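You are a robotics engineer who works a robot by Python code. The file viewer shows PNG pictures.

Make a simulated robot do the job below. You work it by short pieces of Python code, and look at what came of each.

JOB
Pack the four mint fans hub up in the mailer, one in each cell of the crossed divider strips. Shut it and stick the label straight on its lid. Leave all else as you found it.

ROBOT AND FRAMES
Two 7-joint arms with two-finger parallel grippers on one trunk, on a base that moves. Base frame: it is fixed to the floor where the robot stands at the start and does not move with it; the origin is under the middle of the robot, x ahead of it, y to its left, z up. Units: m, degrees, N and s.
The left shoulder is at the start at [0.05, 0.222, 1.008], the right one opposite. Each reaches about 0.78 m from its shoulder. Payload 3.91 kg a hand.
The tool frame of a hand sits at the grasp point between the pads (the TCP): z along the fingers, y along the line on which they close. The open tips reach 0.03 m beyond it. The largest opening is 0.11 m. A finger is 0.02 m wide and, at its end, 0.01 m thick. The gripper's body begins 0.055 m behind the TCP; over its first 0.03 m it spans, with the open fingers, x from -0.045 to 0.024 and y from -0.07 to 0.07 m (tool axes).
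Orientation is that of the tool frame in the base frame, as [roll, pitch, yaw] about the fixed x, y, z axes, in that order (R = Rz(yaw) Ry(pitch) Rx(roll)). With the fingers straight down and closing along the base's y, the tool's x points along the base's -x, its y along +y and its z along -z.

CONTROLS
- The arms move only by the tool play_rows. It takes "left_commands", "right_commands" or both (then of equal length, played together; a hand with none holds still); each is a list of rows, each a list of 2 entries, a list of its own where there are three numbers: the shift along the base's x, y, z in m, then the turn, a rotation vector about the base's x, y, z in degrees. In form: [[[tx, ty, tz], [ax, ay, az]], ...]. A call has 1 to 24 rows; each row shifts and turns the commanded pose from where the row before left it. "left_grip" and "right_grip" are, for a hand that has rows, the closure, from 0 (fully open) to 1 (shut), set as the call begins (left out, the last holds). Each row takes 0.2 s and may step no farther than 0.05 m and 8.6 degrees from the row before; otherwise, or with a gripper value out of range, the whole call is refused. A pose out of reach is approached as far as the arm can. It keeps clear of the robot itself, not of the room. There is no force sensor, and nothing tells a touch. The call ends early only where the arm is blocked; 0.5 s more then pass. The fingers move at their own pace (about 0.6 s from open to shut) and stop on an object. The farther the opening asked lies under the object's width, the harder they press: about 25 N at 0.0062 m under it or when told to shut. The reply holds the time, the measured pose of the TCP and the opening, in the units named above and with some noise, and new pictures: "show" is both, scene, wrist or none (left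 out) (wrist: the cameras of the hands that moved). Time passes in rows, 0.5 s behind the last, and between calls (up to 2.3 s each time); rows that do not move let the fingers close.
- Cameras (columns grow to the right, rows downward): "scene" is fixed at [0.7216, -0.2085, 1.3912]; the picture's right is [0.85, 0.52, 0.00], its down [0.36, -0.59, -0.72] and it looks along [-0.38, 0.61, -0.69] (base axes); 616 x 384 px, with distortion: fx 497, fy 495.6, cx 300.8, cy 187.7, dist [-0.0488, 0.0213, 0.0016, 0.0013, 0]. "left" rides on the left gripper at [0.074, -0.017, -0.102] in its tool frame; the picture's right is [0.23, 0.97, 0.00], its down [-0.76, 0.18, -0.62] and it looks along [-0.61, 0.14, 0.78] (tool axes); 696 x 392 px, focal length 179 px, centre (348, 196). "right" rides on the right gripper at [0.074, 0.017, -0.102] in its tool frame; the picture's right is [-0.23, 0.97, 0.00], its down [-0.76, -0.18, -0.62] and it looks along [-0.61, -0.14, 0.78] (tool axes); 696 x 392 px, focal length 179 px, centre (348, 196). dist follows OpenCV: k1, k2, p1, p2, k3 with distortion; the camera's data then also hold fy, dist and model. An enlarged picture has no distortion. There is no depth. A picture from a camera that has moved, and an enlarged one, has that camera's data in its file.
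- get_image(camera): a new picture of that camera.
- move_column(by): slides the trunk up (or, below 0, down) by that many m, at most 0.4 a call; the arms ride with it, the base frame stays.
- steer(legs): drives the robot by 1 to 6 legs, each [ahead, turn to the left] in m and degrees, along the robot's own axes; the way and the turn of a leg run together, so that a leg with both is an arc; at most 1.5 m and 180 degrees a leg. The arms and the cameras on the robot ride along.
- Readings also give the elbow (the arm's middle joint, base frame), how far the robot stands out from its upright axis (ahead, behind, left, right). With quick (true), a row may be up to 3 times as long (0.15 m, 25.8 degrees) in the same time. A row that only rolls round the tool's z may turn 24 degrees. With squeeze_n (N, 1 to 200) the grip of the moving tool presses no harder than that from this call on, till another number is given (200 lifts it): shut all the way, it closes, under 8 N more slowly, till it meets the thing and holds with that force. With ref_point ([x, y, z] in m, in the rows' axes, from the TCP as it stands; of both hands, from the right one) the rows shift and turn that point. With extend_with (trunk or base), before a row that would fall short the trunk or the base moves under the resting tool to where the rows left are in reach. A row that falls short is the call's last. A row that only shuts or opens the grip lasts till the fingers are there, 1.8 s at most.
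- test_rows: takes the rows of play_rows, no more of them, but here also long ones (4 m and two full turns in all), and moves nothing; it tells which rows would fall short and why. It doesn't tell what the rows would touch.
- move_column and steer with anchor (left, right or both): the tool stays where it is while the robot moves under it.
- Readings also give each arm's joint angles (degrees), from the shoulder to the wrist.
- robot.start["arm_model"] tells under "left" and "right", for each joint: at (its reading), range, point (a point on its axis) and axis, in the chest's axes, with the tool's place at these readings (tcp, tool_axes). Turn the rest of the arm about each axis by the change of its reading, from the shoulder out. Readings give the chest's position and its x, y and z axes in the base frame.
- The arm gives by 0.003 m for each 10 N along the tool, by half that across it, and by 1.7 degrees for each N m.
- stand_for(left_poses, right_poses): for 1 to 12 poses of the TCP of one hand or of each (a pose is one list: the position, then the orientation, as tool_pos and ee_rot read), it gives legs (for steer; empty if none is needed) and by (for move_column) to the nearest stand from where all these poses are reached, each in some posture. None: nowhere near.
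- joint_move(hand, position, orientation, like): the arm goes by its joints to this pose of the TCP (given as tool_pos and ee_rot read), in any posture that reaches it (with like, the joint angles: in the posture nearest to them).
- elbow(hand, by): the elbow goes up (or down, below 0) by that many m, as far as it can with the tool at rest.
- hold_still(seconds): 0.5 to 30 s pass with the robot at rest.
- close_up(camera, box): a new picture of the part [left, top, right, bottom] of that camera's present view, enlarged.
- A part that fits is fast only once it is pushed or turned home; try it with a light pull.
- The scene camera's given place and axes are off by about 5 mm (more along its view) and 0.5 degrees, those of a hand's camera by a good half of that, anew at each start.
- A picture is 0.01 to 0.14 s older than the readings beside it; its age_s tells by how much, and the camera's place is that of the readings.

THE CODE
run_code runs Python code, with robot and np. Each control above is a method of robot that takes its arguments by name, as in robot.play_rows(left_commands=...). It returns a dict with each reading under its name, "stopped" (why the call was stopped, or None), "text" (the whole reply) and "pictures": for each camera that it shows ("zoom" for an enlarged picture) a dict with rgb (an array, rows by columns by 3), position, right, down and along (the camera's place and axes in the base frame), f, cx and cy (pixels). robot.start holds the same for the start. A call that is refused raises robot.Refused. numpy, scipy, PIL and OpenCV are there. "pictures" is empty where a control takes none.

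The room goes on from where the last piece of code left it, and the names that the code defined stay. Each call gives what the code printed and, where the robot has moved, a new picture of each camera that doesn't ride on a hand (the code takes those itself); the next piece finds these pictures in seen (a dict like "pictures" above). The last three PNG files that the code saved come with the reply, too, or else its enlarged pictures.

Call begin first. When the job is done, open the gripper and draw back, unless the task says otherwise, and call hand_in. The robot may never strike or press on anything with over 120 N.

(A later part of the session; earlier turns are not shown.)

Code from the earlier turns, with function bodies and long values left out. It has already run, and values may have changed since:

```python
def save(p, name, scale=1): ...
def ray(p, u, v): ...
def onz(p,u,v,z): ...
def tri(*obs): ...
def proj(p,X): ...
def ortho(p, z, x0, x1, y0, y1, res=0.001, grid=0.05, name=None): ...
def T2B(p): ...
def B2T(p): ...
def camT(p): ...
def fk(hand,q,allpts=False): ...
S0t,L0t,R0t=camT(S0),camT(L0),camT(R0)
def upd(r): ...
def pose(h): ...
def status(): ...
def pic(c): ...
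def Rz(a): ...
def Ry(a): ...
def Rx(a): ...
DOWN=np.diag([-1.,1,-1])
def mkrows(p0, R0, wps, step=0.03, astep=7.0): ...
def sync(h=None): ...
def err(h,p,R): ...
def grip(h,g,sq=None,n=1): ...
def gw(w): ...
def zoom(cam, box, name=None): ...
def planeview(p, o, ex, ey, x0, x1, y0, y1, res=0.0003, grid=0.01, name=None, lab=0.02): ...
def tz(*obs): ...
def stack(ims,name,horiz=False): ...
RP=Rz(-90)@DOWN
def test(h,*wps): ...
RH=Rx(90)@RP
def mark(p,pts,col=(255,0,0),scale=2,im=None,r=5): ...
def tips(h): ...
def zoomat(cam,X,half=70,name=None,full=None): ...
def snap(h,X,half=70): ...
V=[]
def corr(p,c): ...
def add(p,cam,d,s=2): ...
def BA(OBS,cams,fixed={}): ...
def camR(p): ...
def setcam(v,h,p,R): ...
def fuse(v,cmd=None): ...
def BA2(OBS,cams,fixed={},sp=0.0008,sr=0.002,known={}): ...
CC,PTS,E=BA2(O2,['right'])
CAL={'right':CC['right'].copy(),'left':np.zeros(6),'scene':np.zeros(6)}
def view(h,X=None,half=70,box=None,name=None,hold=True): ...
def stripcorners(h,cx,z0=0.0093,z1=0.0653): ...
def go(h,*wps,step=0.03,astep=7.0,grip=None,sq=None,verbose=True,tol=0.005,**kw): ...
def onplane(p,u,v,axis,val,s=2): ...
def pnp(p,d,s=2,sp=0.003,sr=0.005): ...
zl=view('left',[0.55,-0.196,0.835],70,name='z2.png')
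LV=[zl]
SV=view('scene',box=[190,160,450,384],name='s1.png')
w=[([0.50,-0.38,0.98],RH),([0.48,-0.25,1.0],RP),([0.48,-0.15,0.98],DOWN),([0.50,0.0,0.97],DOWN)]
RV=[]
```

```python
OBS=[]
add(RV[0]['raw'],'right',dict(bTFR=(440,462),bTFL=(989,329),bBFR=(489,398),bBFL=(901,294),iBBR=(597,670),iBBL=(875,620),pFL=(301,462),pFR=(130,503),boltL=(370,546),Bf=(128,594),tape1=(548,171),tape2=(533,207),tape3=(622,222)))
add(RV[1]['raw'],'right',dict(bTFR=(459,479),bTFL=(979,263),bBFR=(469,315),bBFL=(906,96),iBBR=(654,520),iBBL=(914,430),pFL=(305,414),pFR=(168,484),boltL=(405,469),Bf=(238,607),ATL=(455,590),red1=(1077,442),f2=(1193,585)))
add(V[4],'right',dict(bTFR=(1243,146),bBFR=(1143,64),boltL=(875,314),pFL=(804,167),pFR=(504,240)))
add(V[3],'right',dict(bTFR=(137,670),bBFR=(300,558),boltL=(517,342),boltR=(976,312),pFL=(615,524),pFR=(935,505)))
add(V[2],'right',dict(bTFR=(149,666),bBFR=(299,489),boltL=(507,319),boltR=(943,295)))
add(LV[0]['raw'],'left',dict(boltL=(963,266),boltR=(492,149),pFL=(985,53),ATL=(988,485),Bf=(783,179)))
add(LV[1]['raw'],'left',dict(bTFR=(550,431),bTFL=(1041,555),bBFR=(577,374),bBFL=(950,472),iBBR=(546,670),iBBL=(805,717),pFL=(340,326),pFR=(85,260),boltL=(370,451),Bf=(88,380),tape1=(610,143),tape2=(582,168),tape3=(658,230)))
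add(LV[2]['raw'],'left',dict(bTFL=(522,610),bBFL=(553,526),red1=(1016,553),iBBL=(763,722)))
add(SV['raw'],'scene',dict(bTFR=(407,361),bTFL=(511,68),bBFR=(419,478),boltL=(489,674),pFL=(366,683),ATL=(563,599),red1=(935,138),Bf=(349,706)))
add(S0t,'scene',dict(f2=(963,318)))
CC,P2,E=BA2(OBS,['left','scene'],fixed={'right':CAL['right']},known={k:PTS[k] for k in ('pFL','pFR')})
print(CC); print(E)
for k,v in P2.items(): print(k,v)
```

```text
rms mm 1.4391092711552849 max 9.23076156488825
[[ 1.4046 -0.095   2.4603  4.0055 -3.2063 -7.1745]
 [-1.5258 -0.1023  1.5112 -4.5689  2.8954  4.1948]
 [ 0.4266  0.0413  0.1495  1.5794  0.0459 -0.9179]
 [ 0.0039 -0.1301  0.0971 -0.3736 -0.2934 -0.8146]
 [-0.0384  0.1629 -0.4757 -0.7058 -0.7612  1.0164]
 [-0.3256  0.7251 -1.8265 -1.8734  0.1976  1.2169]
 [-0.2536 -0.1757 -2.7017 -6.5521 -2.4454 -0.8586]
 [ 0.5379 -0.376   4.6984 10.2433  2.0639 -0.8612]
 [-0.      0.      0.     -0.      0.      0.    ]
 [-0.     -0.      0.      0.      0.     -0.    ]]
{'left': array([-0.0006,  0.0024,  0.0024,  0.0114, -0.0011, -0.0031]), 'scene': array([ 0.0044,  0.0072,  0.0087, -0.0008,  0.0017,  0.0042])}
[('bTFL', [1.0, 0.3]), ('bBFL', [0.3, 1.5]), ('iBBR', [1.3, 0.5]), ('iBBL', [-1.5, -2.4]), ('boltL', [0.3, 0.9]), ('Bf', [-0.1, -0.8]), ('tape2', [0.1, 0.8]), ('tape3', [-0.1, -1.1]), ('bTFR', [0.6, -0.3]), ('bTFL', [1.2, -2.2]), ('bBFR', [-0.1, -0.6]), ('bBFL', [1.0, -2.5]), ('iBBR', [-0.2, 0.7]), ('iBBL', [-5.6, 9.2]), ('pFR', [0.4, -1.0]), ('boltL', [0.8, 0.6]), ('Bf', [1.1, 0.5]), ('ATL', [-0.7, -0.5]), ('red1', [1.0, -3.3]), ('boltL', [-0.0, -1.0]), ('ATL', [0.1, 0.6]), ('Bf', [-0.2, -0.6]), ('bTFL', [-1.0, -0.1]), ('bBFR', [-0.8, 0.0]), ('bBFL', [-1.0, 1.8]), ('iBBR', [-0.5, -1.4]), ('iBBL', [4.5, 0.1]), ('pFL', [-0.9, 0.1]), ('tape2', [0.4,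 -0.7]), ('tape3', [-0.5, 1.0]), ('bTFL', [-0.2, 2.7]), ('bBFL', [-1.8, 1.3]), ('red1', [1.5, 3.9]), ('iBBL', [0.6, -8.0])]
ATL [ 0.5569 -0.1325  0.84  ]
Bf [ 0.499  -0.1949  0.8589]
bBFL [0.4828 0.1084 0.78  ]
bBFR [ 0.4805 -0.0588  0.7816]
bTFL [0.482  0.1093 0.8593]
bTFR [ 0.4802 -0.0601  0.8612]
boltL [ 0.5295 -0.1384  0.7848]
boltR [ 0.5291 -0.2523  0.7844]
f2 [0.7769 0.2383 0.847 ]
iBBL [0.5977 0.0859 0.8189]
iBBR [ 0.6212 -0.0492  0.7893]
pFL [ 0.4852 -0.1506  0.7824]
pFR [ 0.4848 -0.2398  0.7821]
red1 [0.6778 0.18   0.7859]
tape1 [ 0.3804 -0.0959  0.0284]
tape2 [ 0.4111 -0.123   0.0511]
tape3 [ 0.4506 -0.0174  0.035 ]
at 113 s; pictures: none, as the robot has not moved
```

```python
OB=[o for o in OBS if not (o[2]=='iBBL' and o[0] is LV[2]['raw']) and not o[2].startswith('tape')]
CC,P2,E=BA2(OB,['left','scene'],fixed={'right':CAL['right']},known={k:PTS[k] for k in ('pFL','pFR')})
print(CC); print(E)
for k,v in P2.items(): print(k,v)
CAL.update(CC)
sv=corr(SV['raw'],CAL['scene'])
a=planeview(sv,[0,0,0.861],[0,-1,0],[1,0,0],-0.13,0.08,0.46,0.65,0.00025,grid=0.005,lab=0.01,name='o1.png')
```

```text
rms mm 0.415953627115831 max 1.3781328915662179
[[ 0.7207 -0.5094  0.4557 -1.2371  0.1321 -3.5128]
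 [-0.6209 -0.2672  0.6254 -3.7625  3.4026  1.7927]
 [ 0.3282  0.0751  0.0311  1.4716 -0.0979 -0.8958]
 [ 0.2692 -0.0346 -0.1547 -0.1031 -0.3716 -0.0987]
 [ 0.2915  0.105  -0.8255 -0.2692 -0.6569  1.6593]
 [-0.2953 -0.0727 -0.4517 -0.4259  0.8703  0.1415]
 [-0.8003 -0.3772  0.4995 -0.6969  0.0514  0.156 ]
 [ 1.0385  0.6057 -0.1418  1.5014 -1.5459 -0.3644]
 [ 0.      0.      0.     -0.      0.     -0.    ]
 [ 0.     -0.     -0.      0.     -0.     -0.    ]]
{'left': array([-0.0008,  0.0022, -0.0013,  0.0024, -0.0039, -0.0004]), 'scene': array([ 0.0058,  0.0064,  0.0055, -0.0009, -0.0003,  0.0034])}
[('bBFL', [-0.7, 0.7]), ('iBBR', [1.4, 0.2]), ('iBBL', [0.3, -0.6]), ('pFL', [-0.6, -0.6]), ('Bf', [0.2, -0.8]), ('iBBR', [-0.3, 0.7]), ('pFR', [0.2, -0.9]), ('boltL', [0.5, 1.0]), ('ATL', [-0.8, -0.4]), ('boltL', [-0.1, -0.9]), ('bTFL', [0.3, -0.8]), ('bBFL', [0.3, 0.8]), ('iBBR', [-0.6, -1.1]), ('iBBL', [-0.3, 0.6]), ('pFL', [-0.6, 0.2]), ('boltL', [0.6, -0.1]), ('bTFL', [1.1, 0.7]), ('bBFL', [-1.0, -0.8]), ('bTFR', [-0.3, 0.6])]
ATL [ 0.5574 -0.1323  0.8396]
Bf [ 0.499  -0.1954  0.8588]
bBFL [0.4818 0.1077 0.7829]
bBFR [ 0.4806 -0.0587  0.7811]
bTFL [0.4812 0.1087 0.8613]
bTFR [ 0.4803 -0.0601  0.861 ]
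boltL [ 0.5297 -0.1386  0.7845]
boltR [ 0.5292 -0.2529  0.7843]
f2 [0.7778 0.2406 0.846 ]
iBBL [0.6234 0.0972 0.7883]
iBBR [ 0.6251 -0.05    0.7856]
pFL [ 0.4852 -0.1507  0.7822]
pFR [ 0.4848 -0.2399  0.782 ]
red1 [0.6782 0.1798 0.7876]
at 113 s; pictures: o1.png
```

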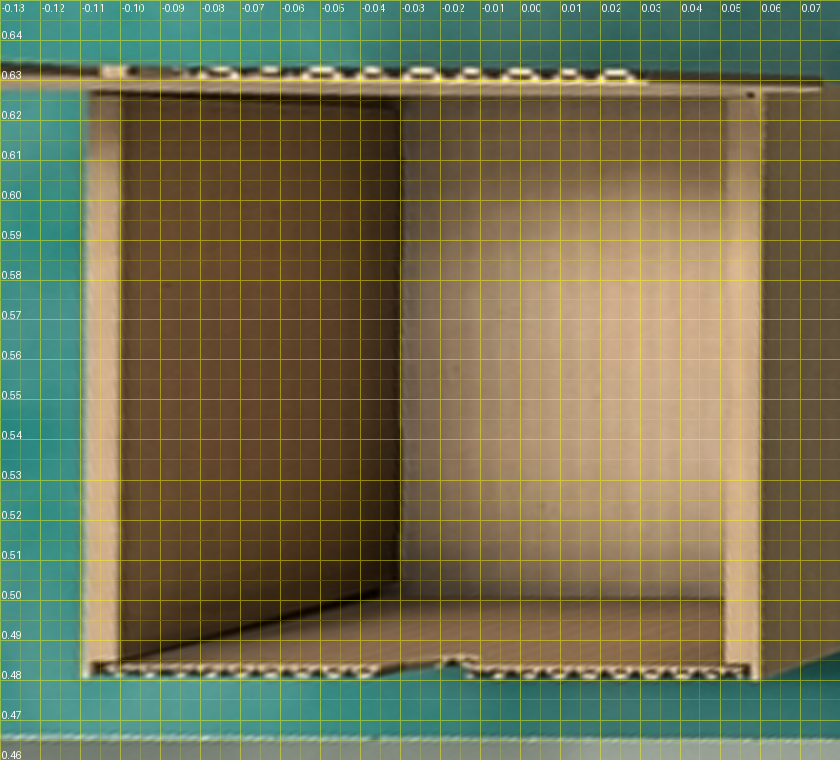

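```python
go('right',([0.48,-0.15,0.98],DOWN),([0.49,-0.2,0.96],RP),([0.5555,-0.171,0.92],RP),grip=gw(0.028))
go('right',([0.5555,-0.171,0.885],RP),step=0.015)
z=view('right',[0.555,-0.18,0.83],85,name='z1.png')
```

```text
right at [ 0.5545 -0.1697  0.9205] err mm [-1.   1.3  0.5] deg [-0.1  0.2 -0.1] open 0.0285 q [99.8, 48.3, -95.5, 117.0, -83.1, 88.8, -21.6]
right at [ 0.5547 -0.1709  0.8855] err mm [-0.8  0.1  0.5] deg [ 0.   0.1 -0.1] open 0.0285 q [95.9, 48.5, -97.6, 117.6, -87.9, 85.3, -21.2]
at 119 s; pictures: scene, z1.png
```

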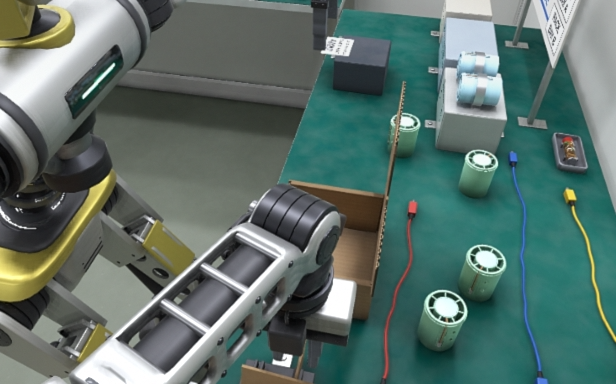

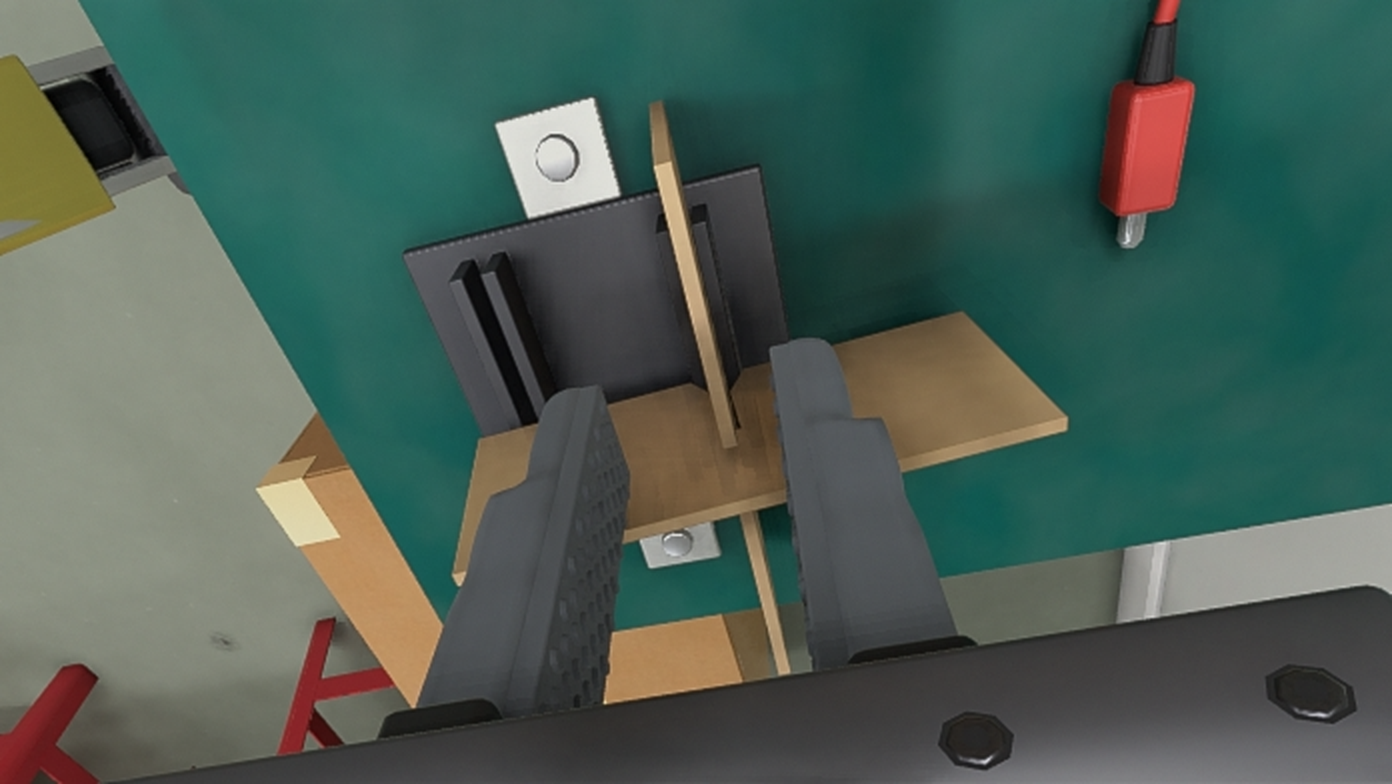

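```python
go('right',([0.5555,-0.171,0.846],RP),step=0.012)
grip('right',gw(0.012),n=2); grip('right',1.0,n=2)
go('right',([0.5555,-0.171,0.875],RP),step=0.005)
z=view('right',[0.555,-0.18,0.84],85,name='z1.png')
zs=view('scene',box=[210,300,345,384],name='z2.png')
```

```text
right at [ 0.5548 -0.171   0.846 ] err mm [-0.7 -0.   0. ] deg [ 0.   0.1 -0. ] open 0.0285 q [91.1, 47.8, -100.1, 116.8, -93.4, 81.3, -20.8]
right opening 0.0122
right opening 0.0019
right at [ 0.5559 -0.1709  0.8758] err mm [0.4 0.1 0.8] deg [ 0.   0.1 -0. ] open 0.0019 q [94.1, 48.4, -97.6, 117.5, -89.7, 84.6, -21.0]
at 125 s; pictures: scene, z1.png, z2.png
```

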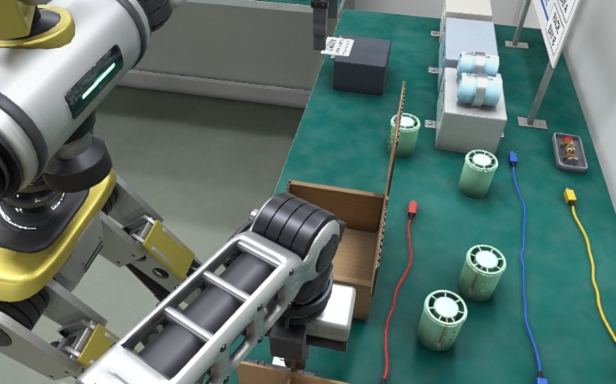

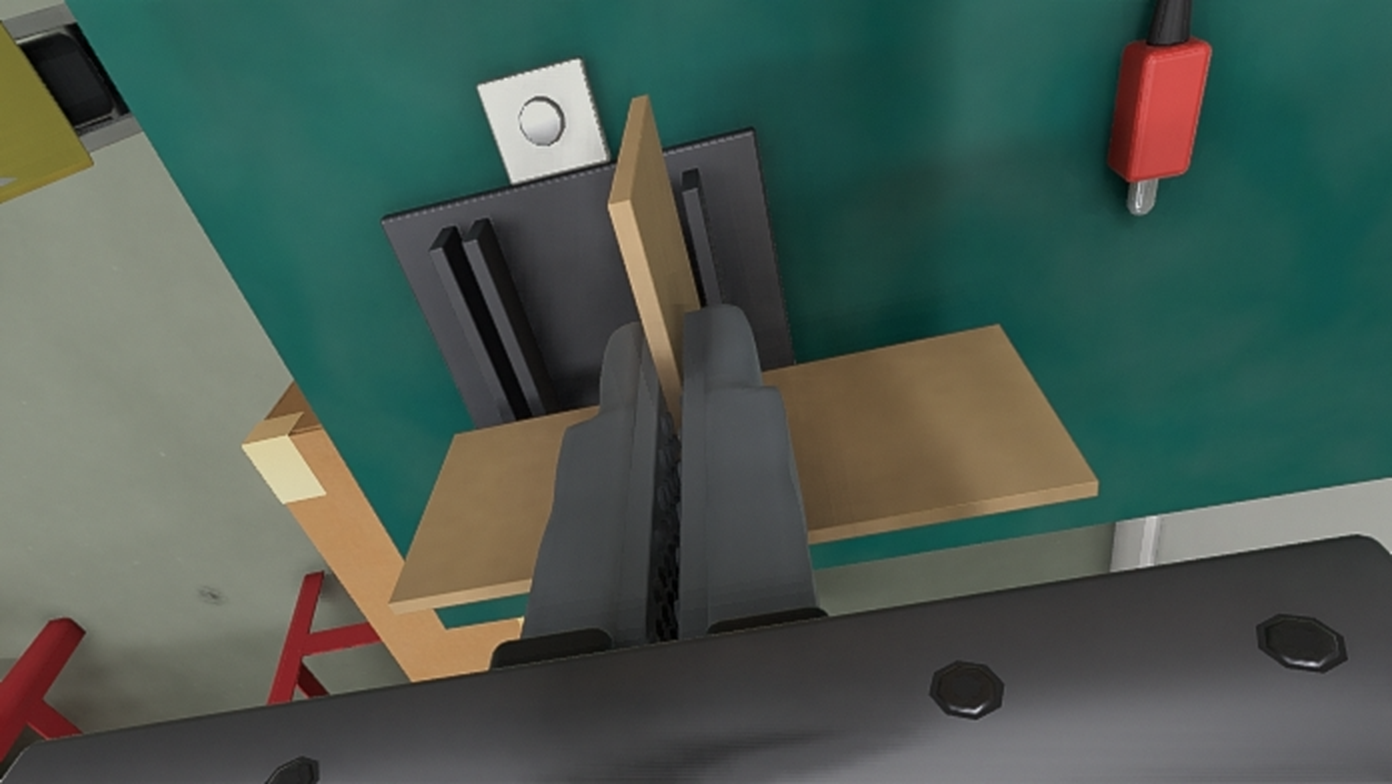

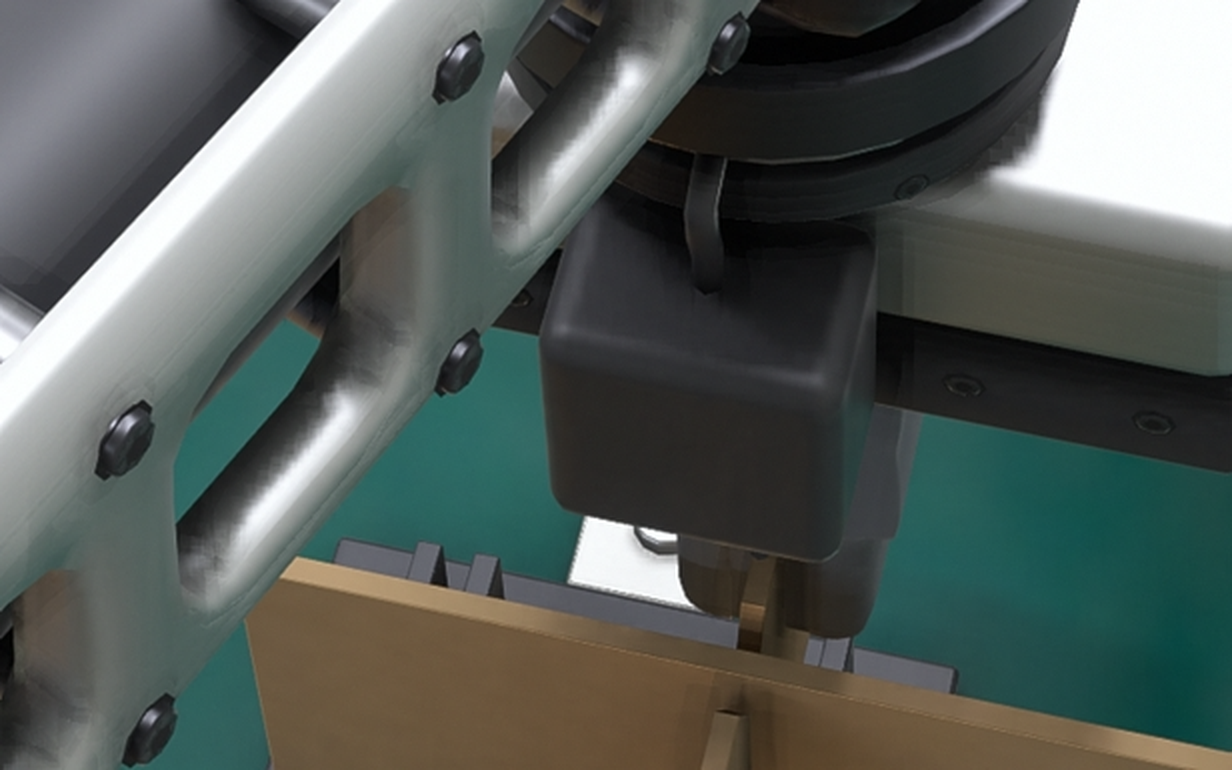

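```python
go('right',([0.5555,-0.171,0.90],RP),([0.51,-0.18,0.95],RP),step=0.015)
go('right',([0.50,-0.17,0.95],DOWN),([0.51,0.0245,0.95],DOWN),([0.529,0.0245,0.935],DOWN),step=0.02,astep=5)
z=view('right',[0.555,0.0245,0.85],110,name='z1.png')
zs=view('scene',box=[230,140,430,330],name='z2.png')
```

```text
right at [ 0.5103 -0.1813  0.9516] err mm [ 0.3 -1.3  1.6] deg [ 0.   0.2 -0. ] open 0.0019 q [103.2, 53.8, -91.8, 126.8, -78.3, 92.4, -16.8]
right at [0.5274 0.024  0.9359] err mm [-1.6 -0.5  0.9] deg [0.1 0.1 0.1] open 0.0019 q [98.6, 12.1, -90.2, 103.0, -81.4, 89.6, -89.3]
at 134 s; pictures: scene, z1.png, z2.png
```

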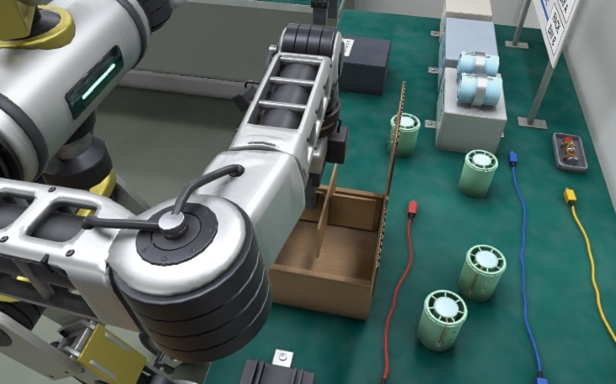

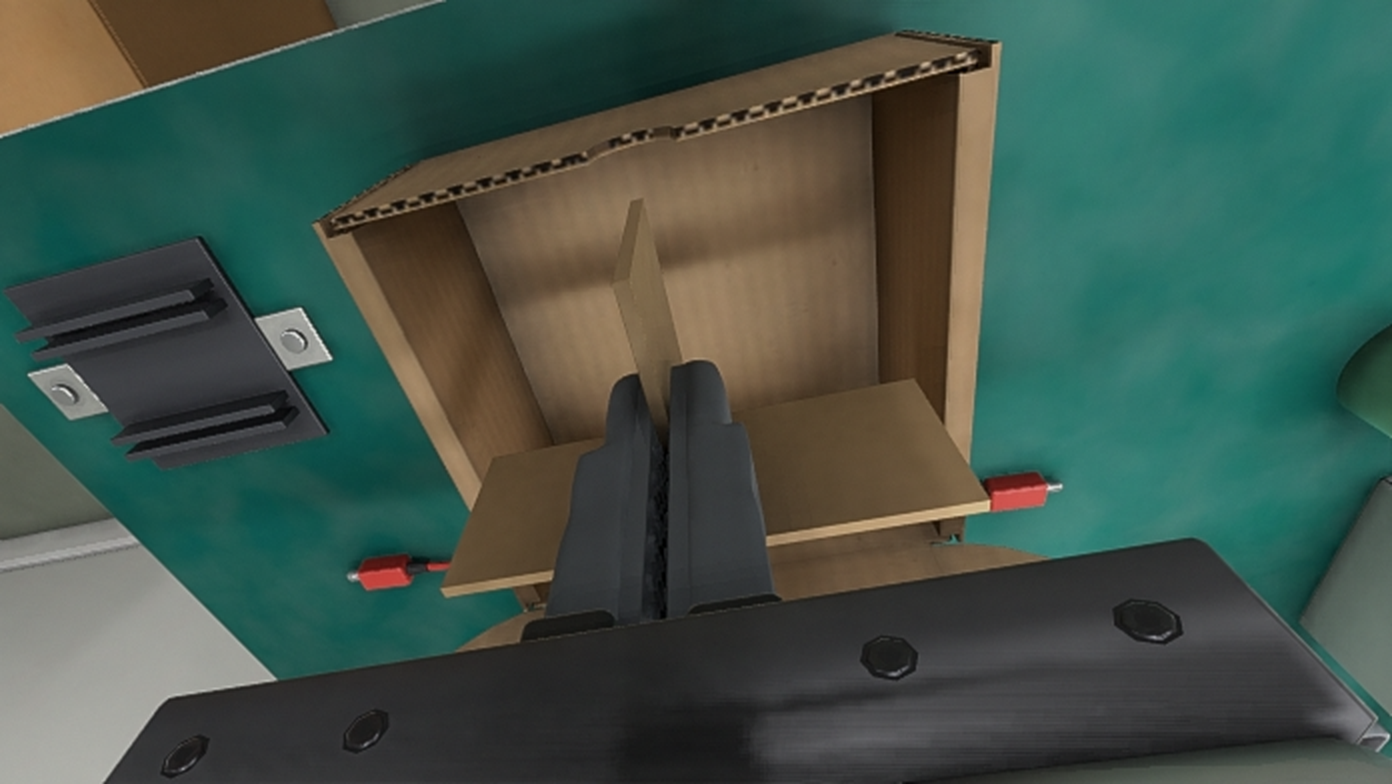

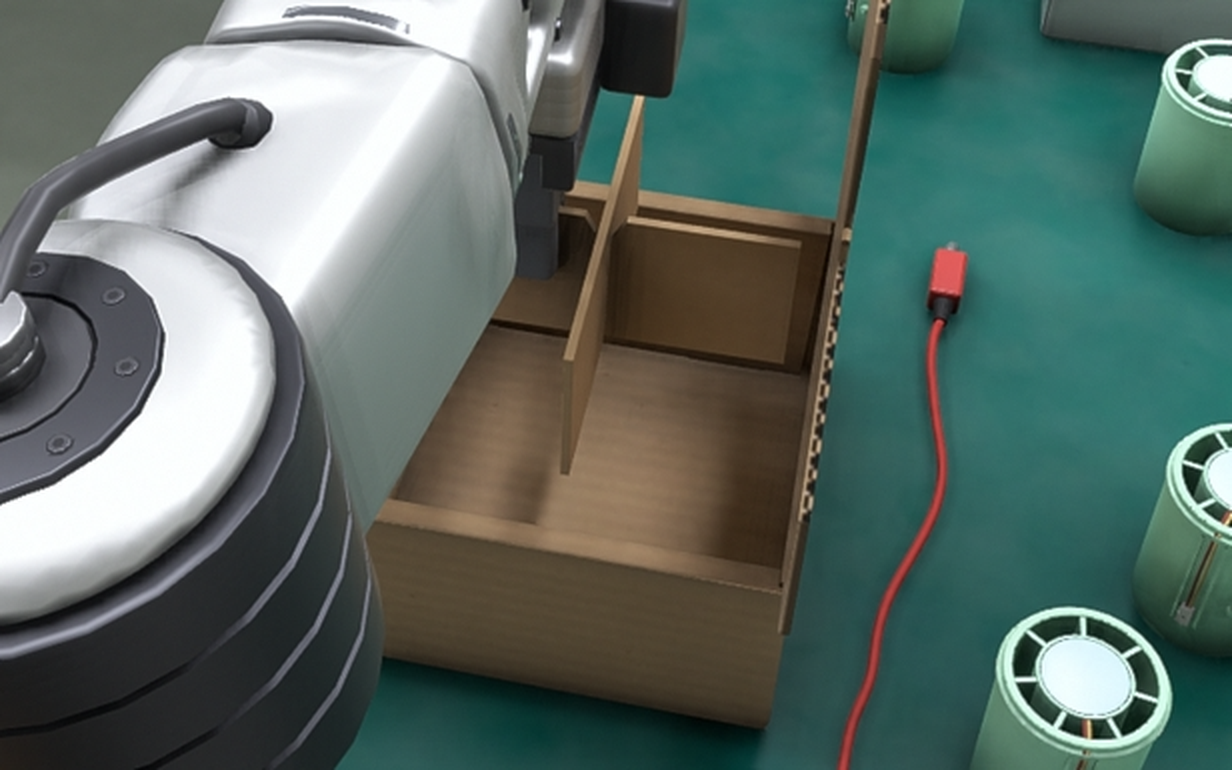

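```python
print(onplane(zs,801,241,1,0.023), onplane(zs,784,362,1,0.023), tz((zs,569,360,2),(z,443,592,2)), tz((zs,640,98,2),(z,988,507,2)))
go('right',([0.529,0.0245,0.852],DOWN),step=0.012)
go('right',([0.533,0.0245,0.850],DOWN),([0.533,0.0245,0.8455],DOWN),step=0.003)
z=view('right',[0.555,0.0245,0.83],110,name='z1.png')
grip('right',gw(0.02),n=2)
go('right',([0.533,0.0245,0.90],DOWN),step=0.015)
z=view('right',[0.555,0.0245,0.83],110,name='z2.png')
```

```text
[0.6169 0.023  0.9314] [0.6172 0.023  0.8734] (array([ 0.5537, -0.0386,  0.9276]), [0.0003, 0.0003]) (array([0.5555, 0.0867, 0.9267]), [0.0011, 0.0011])
right at [0.5302 0.0249 0.8533] err mm [1.2 0.4 1.3] deg [0.1 0.1 0.1] open 0.0019 q [90.6, 11.6, -97.6, 103.0, -91.1, 82.5, -88.7]
right at [0.5335 0.0234 0.8447] err mm [ 0.5 -1.1 -0.8] deg [-0.   0.1  0.1] open 0.0019 q [89.9, 11.5, -98.2, 102.1, -91.8, 82.0, -89.4]
right opening 0.0197
right at [0.5331 0.0245 0.9003] err mm [0.1 0.  0.3] deg [0.1 0.1 0.1] open 0.0197 q [94.9, 12.0, -93.0, 102.8, -85.7, 86.9, -89.5]
at 140 s; pictures: scene, z1.png, z2.png
```

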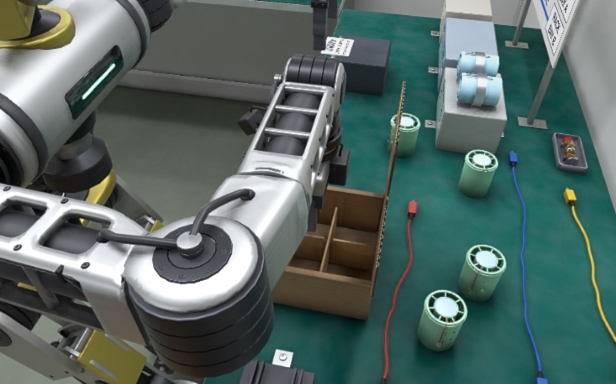

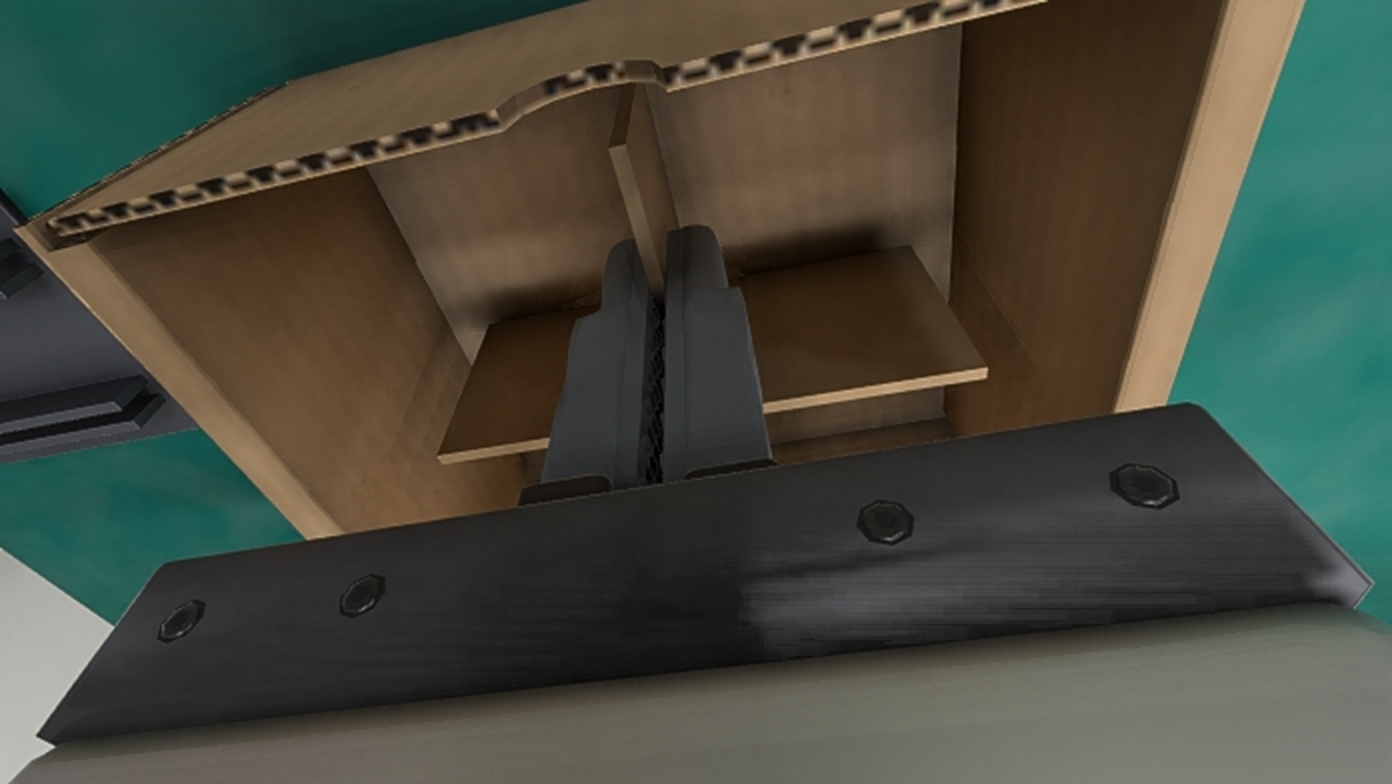

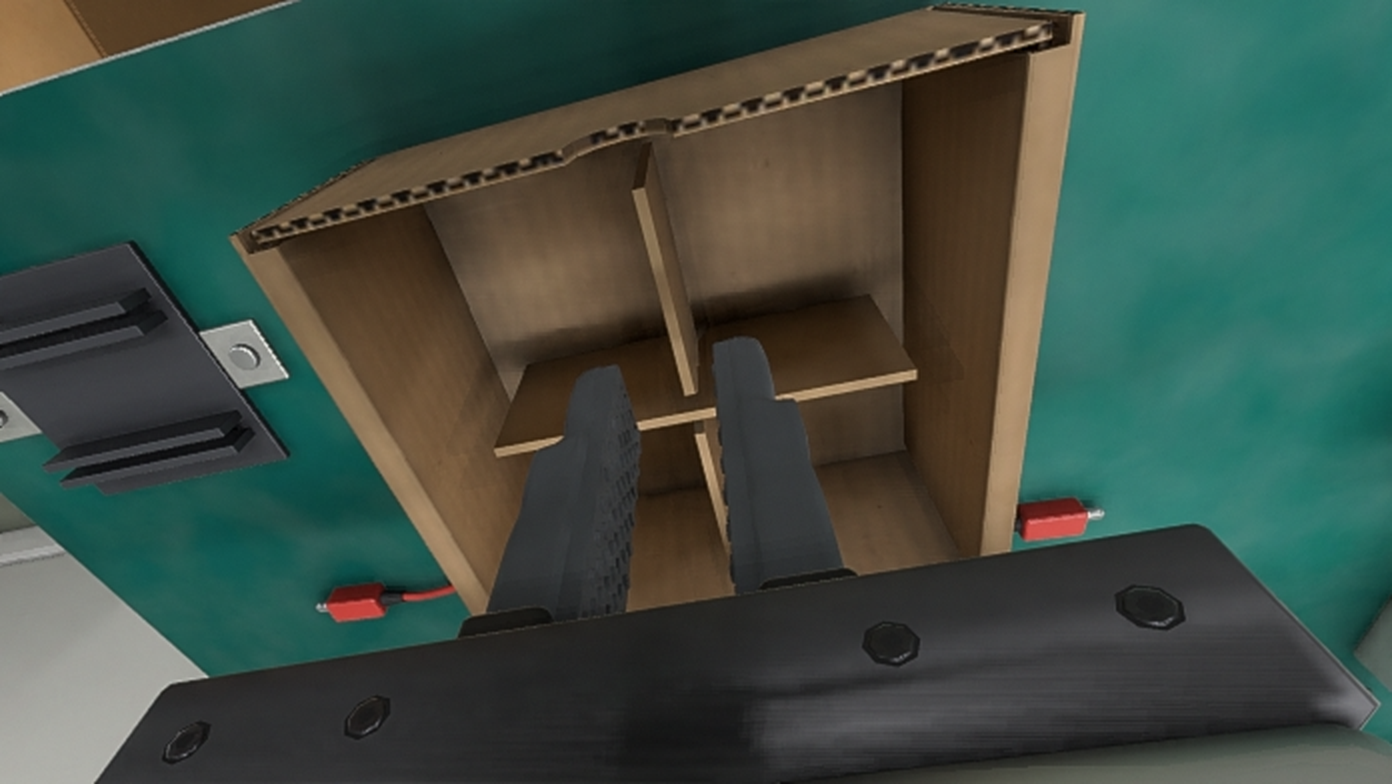

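```python
zA=z
go('right',([0.52,0.0245,0.95],DOWN),([0.45,-0.22,0.98],DOWN))
zs=view('scene',box=[260,190,390,300],name='z2.png')
```

```text
right at [ 0.4494 -0.2191  0.9802] err mm [-0.6  0.9  0.2] deg [0.3 0.  0.2] open 0.0197 q [104.1, 66.4, -80.7, 138.1, -69.4, 100.1, -106.2]
at 143 s; pictures: scene, z2.png
```

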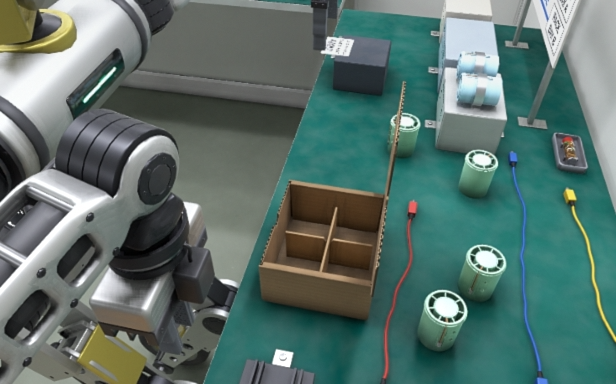

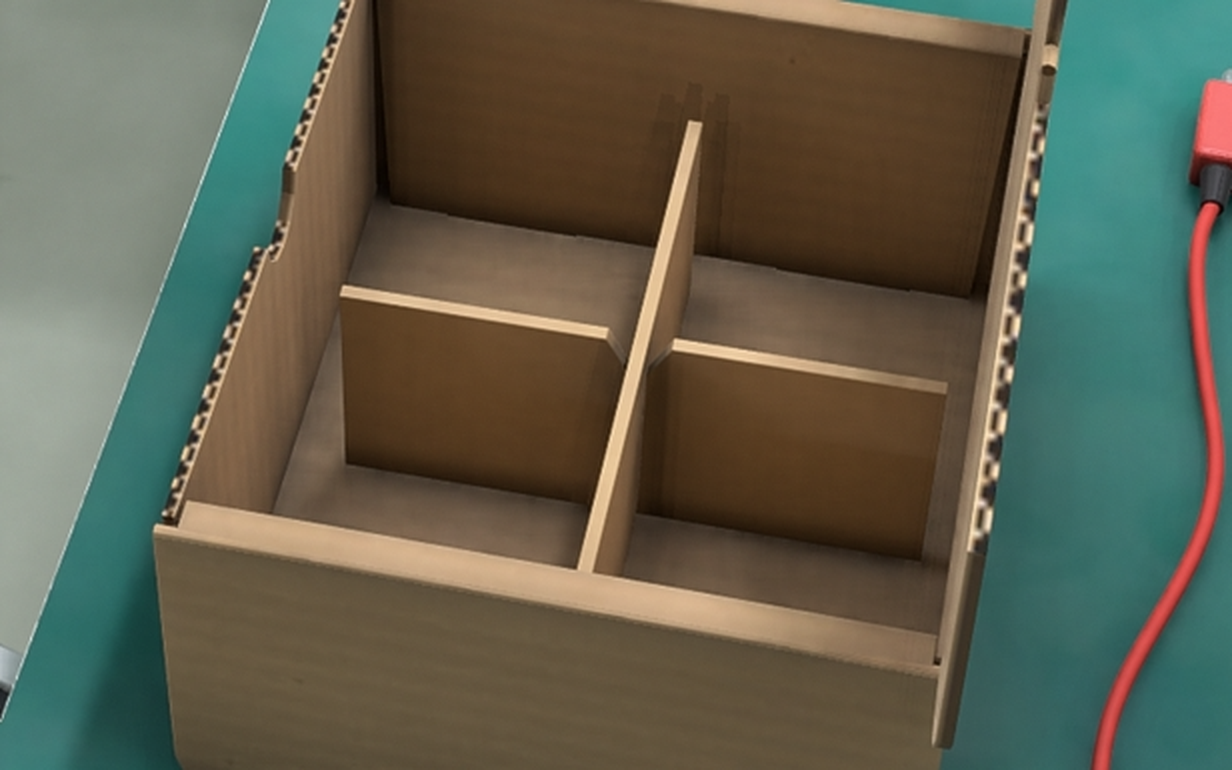

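```python
print('A front',tz((zs,342,290,2),(zA,638,189,2)))
print('B left',tz((zs,695,122,2),(zA,916,375,2)))
print('A back',onplane(zs,946,387,2,0.840))
print('B near',onplane(zs,586,569,2,0.840), 'B left',onplane(zs,695,122,2,0.840),'A front',onplane(zs,342,290,2,0.840))
fz=[corr(camT(p),CAL['scene']) for p in a] if isinstance(a,list) else None
FZ=[view('scene',box=b,hold=False) for b in ([360,100,460,164],[430,140,530,204],[435,235,545,305],[390,282,510,357])]
guess=[(0.65,0.32),(0.778,0.24),(0.775,0.025),(0.72,-0.06)]
ims=[planeview(p,[0,0,0.846],[0,-1,0],[1,0,0],-g[1]-0.05,-g[1]+0.05,g[0]-0.05,g[0]+0.05,0.0003,grid=0.005,lab=0.01) for p,g in zip(FZ,guess)]
stack(ims,'o1.png',True)
ims=[planeview(p,[0,0,0.780],[0,-1,0],[1,0,0],-g[1]-0.05,-g[1]+0.05,g[0]-0.05,g[0]+0.05,0.0003,grid=0.005,lab=0.01) for p,g in zip(FZ,guess)]
stack(ims,'o2.png',True)
```

```text
A front (array([0.4959, 0.0243, 0.8384]), [0.0002, 0.0002])
B left (array([0.5598, 0.087 , 0.8392]), [0.0005, 0.0005])
A back [0.6211 0.0235 0.84  ]
B near [ 0.5586 -0.036   0.84  ] B left [0.5596 0.0857 0.84  ] A front [0.4961 0.0228 0.84  ]
at 143 s; pictures: o1.png, o2.png
```

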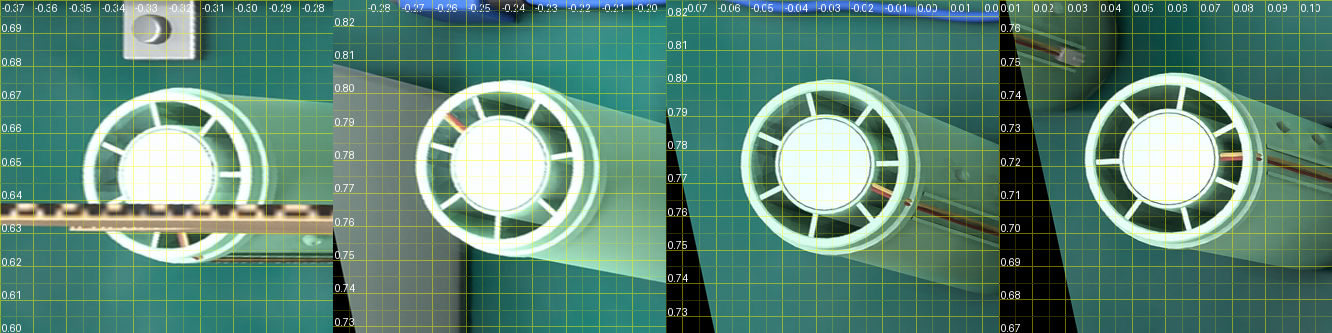

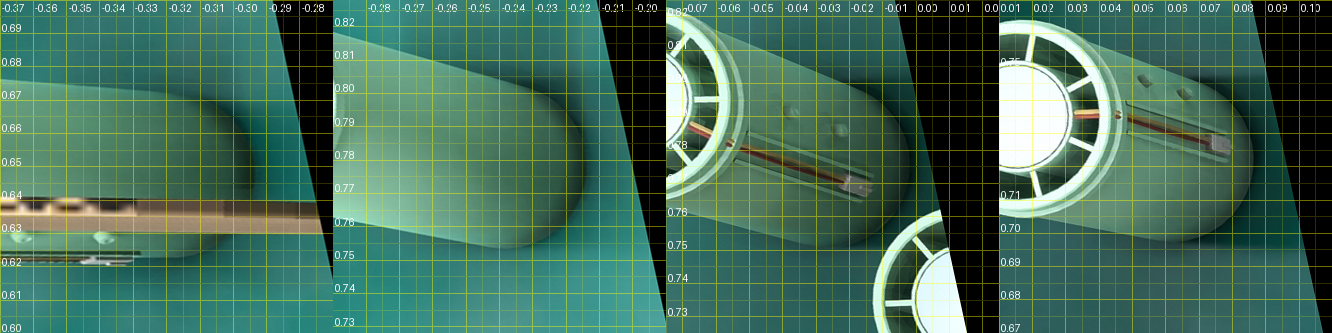

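```python
upd(robot.move_column(by=0.08,anchor='both')); sync()
FANS=dict(f1=[0.6478,0.3200],f2=[0.7785,0.2398],f3=[0.7758,0.0275],f4=[0.7223,-0.0608])
RL=Ry(-12)@DOWN
def tcp_for(tip,R): return np.asarray(tip,float)-0.03*R[:,2]
def ring(c,z,r=0.025,n=16): return [[c[0]+r*np.cos(a),c[1]+r*np.sin(a),z] for a in np.linspace(0,2*np.pi,n,endpoint=False)]
f=FANS['f1']
w=[(tcp_for([f[0],f[1],0.92],RL),RL),(tcp_for([f[0],f[1],0.865],RL),RL)]
if test('left',*w):
    go('left',*w,grip=gw(0.075))
    z=view('left',[f[0],f[1],0.84],80)
    im=mark(z,ring(f,0.846)); mark(z,tips('left'),(0,255,255),im=im); im.save('z1.png')
```

```text
left 2 rows: every row is in reach
left at [0.6411 0.3208 0.8949] err mm [-0.5  0.8  0.6] deg [ 0.2 -0.2 -0.1] open 0.0746 q [85.6, 63.8, -98.5, 102.2, 77.1, -69.0, 41.3]
at 148 s; pictures: scene, z1.png
```

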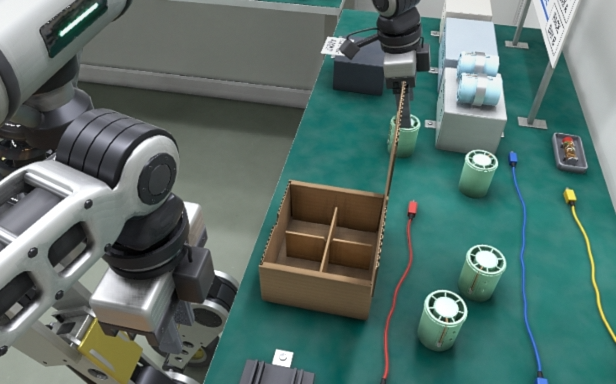

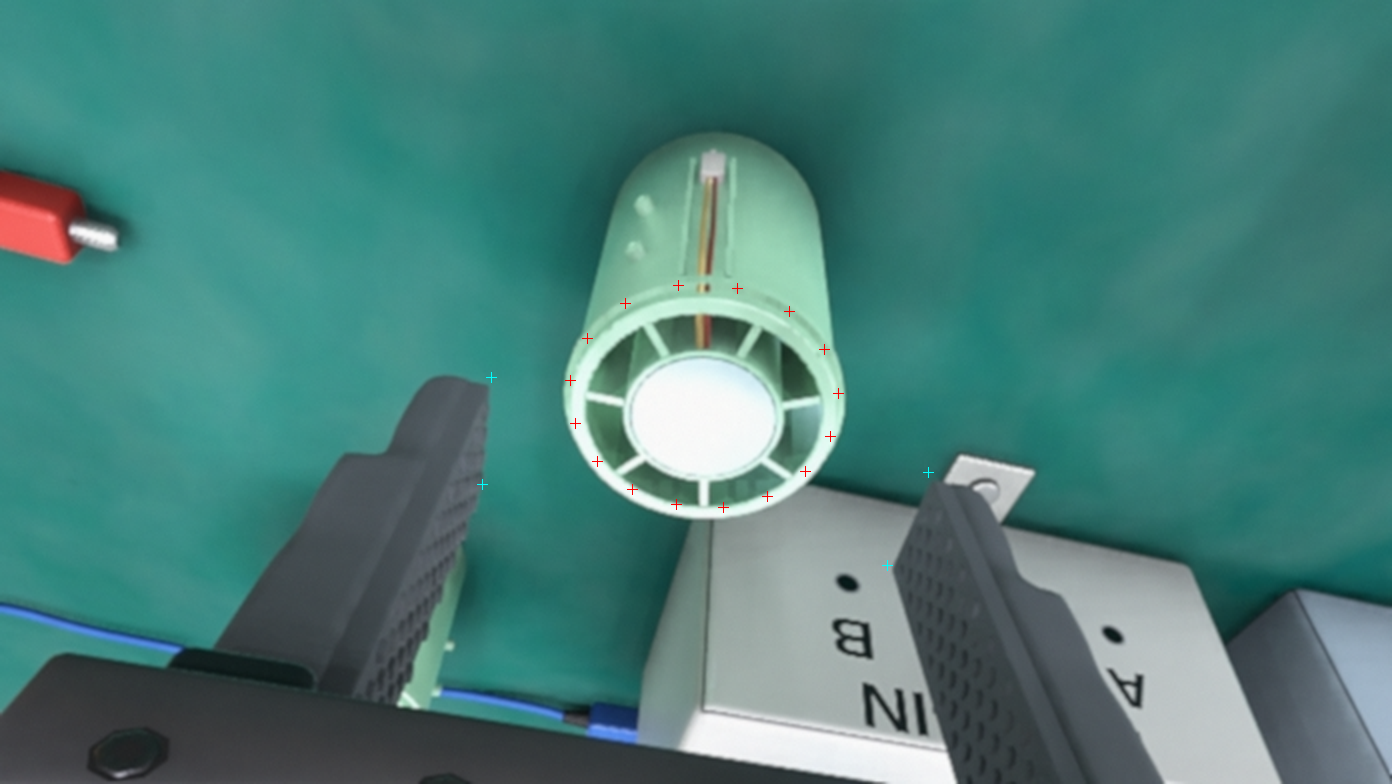

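```python
X,e=tz((z,704,415,2),(FZ[0],283,128,1)); print(X,e, onplane(z,704,415,2,0.847))
f=[0.6492,0.3200]
go('left',(tcp_for([f[0],f[1],0.838],RL),RL),step=0.01)
grip('left',gw(0.056),n=2); grip('left',1.0,n=2)
go('left',(tcp_for([f[0],f[1],0.858],RL),RL),step=0.007)
z=view('left',[f[0],f[1],0.85],80,name='z1.png')
zs=view('scene',[f[0],f[1],0.84],33,name='z2.png')
```

```text
[0.6483 0.3202 0.8466] [0.0003, 0.0003] [0.6483 0.3203 0.847 ]
left at [0.6425 0.3194 0.8692] err mm [-0.5 -0.6  1.9] deg [ 0.1 -0.1  0.1] open 0.0746 q [82.4, 62.7, -99.3, 100.3, 75.0, -65.6, 41.6]
left opening 0.0556
left opening 0.0511
left at [0.6423 0.3198 0.8889] err mm [-0.6 -0.2  1.6] deg [0.1 0.  0.1] open 0.0511 q [84.2, 63.4, -97.9, 101.4, 76.6, -68.5, 41.1]
at 153 s; pictures: scene, z1.png, z2.png
```

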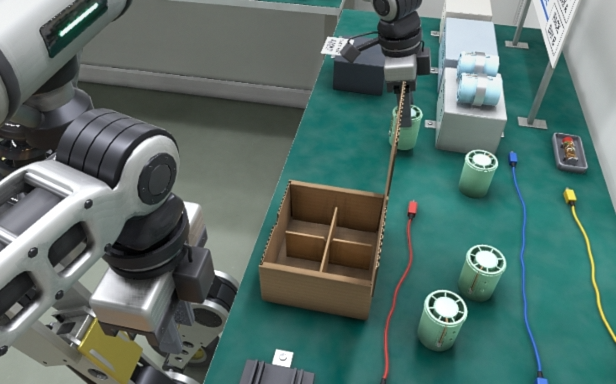

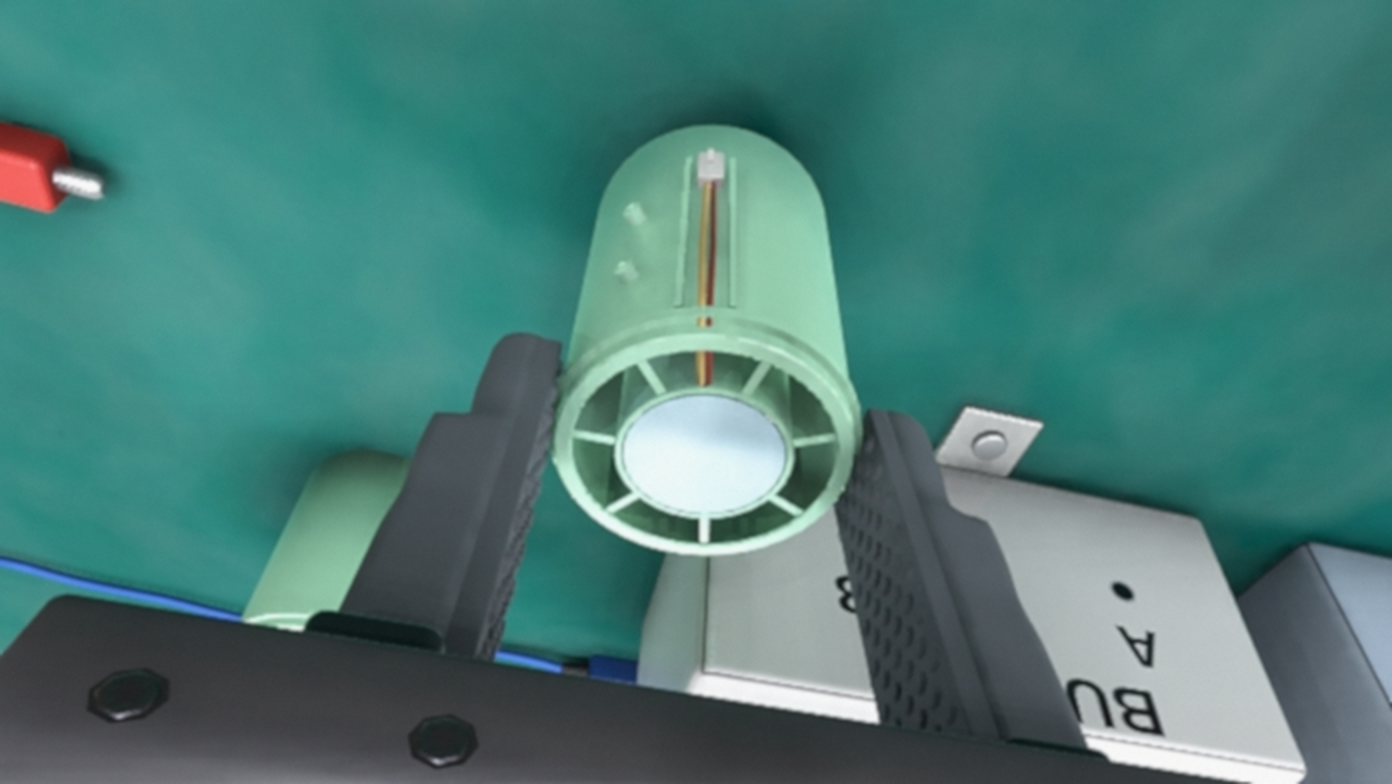

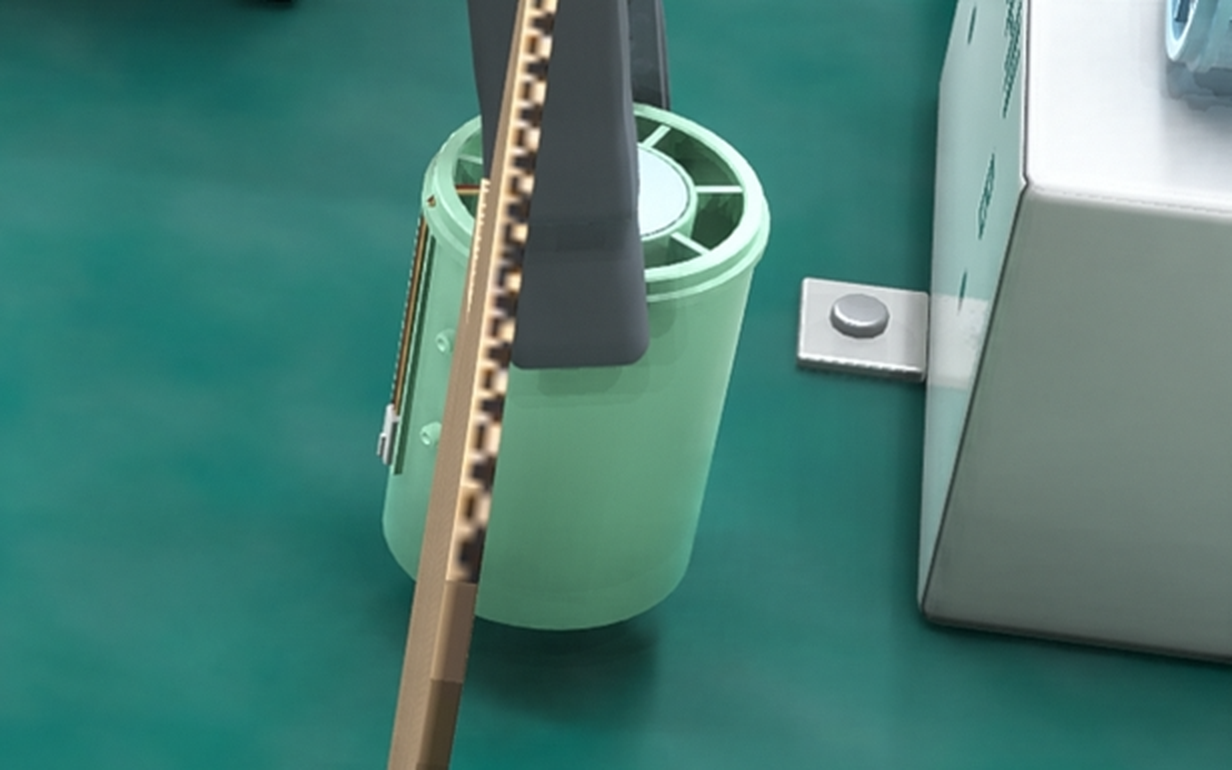

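```python
CELL=dict(BL=[0.5925,0.0565],BR=[0.5925,-0.008],FL=[0.527,0.0565],FR=[0.527,-0.008])
c=CELL['BL']
T=lambda u,v,z,R: (tcp_for([u,v,z],R),R)
w=[T(0.62,0.32,0.935,RL),T(0.56,0.28,0.94,RL),T(0.56,c[1],0.94,RL),T(c[0],c[1],0.93,RL),T(c[0],c[1],0.905,RL)]
if test('left',*w):
    go('left',*w,step=0.022)
    z=view('left',[c[0],c[1],0.86],90,name='z1.png')
    zs=view('scene',box=[270,120,430,290],name='z2.png')
```

```text
left 5 rows: every row is in reach
left at [0.5854 0.0561 0.9361] err mm [-0.9 -0.4  1.8] deg [-0.3 -0.4 -0.5] open 0.0511 q [88.3, 27.1, -95.4, 110.8, 74.1, -83.3, 84.8]
at 159 s; pictures: scene, z1.png, z2.png
```

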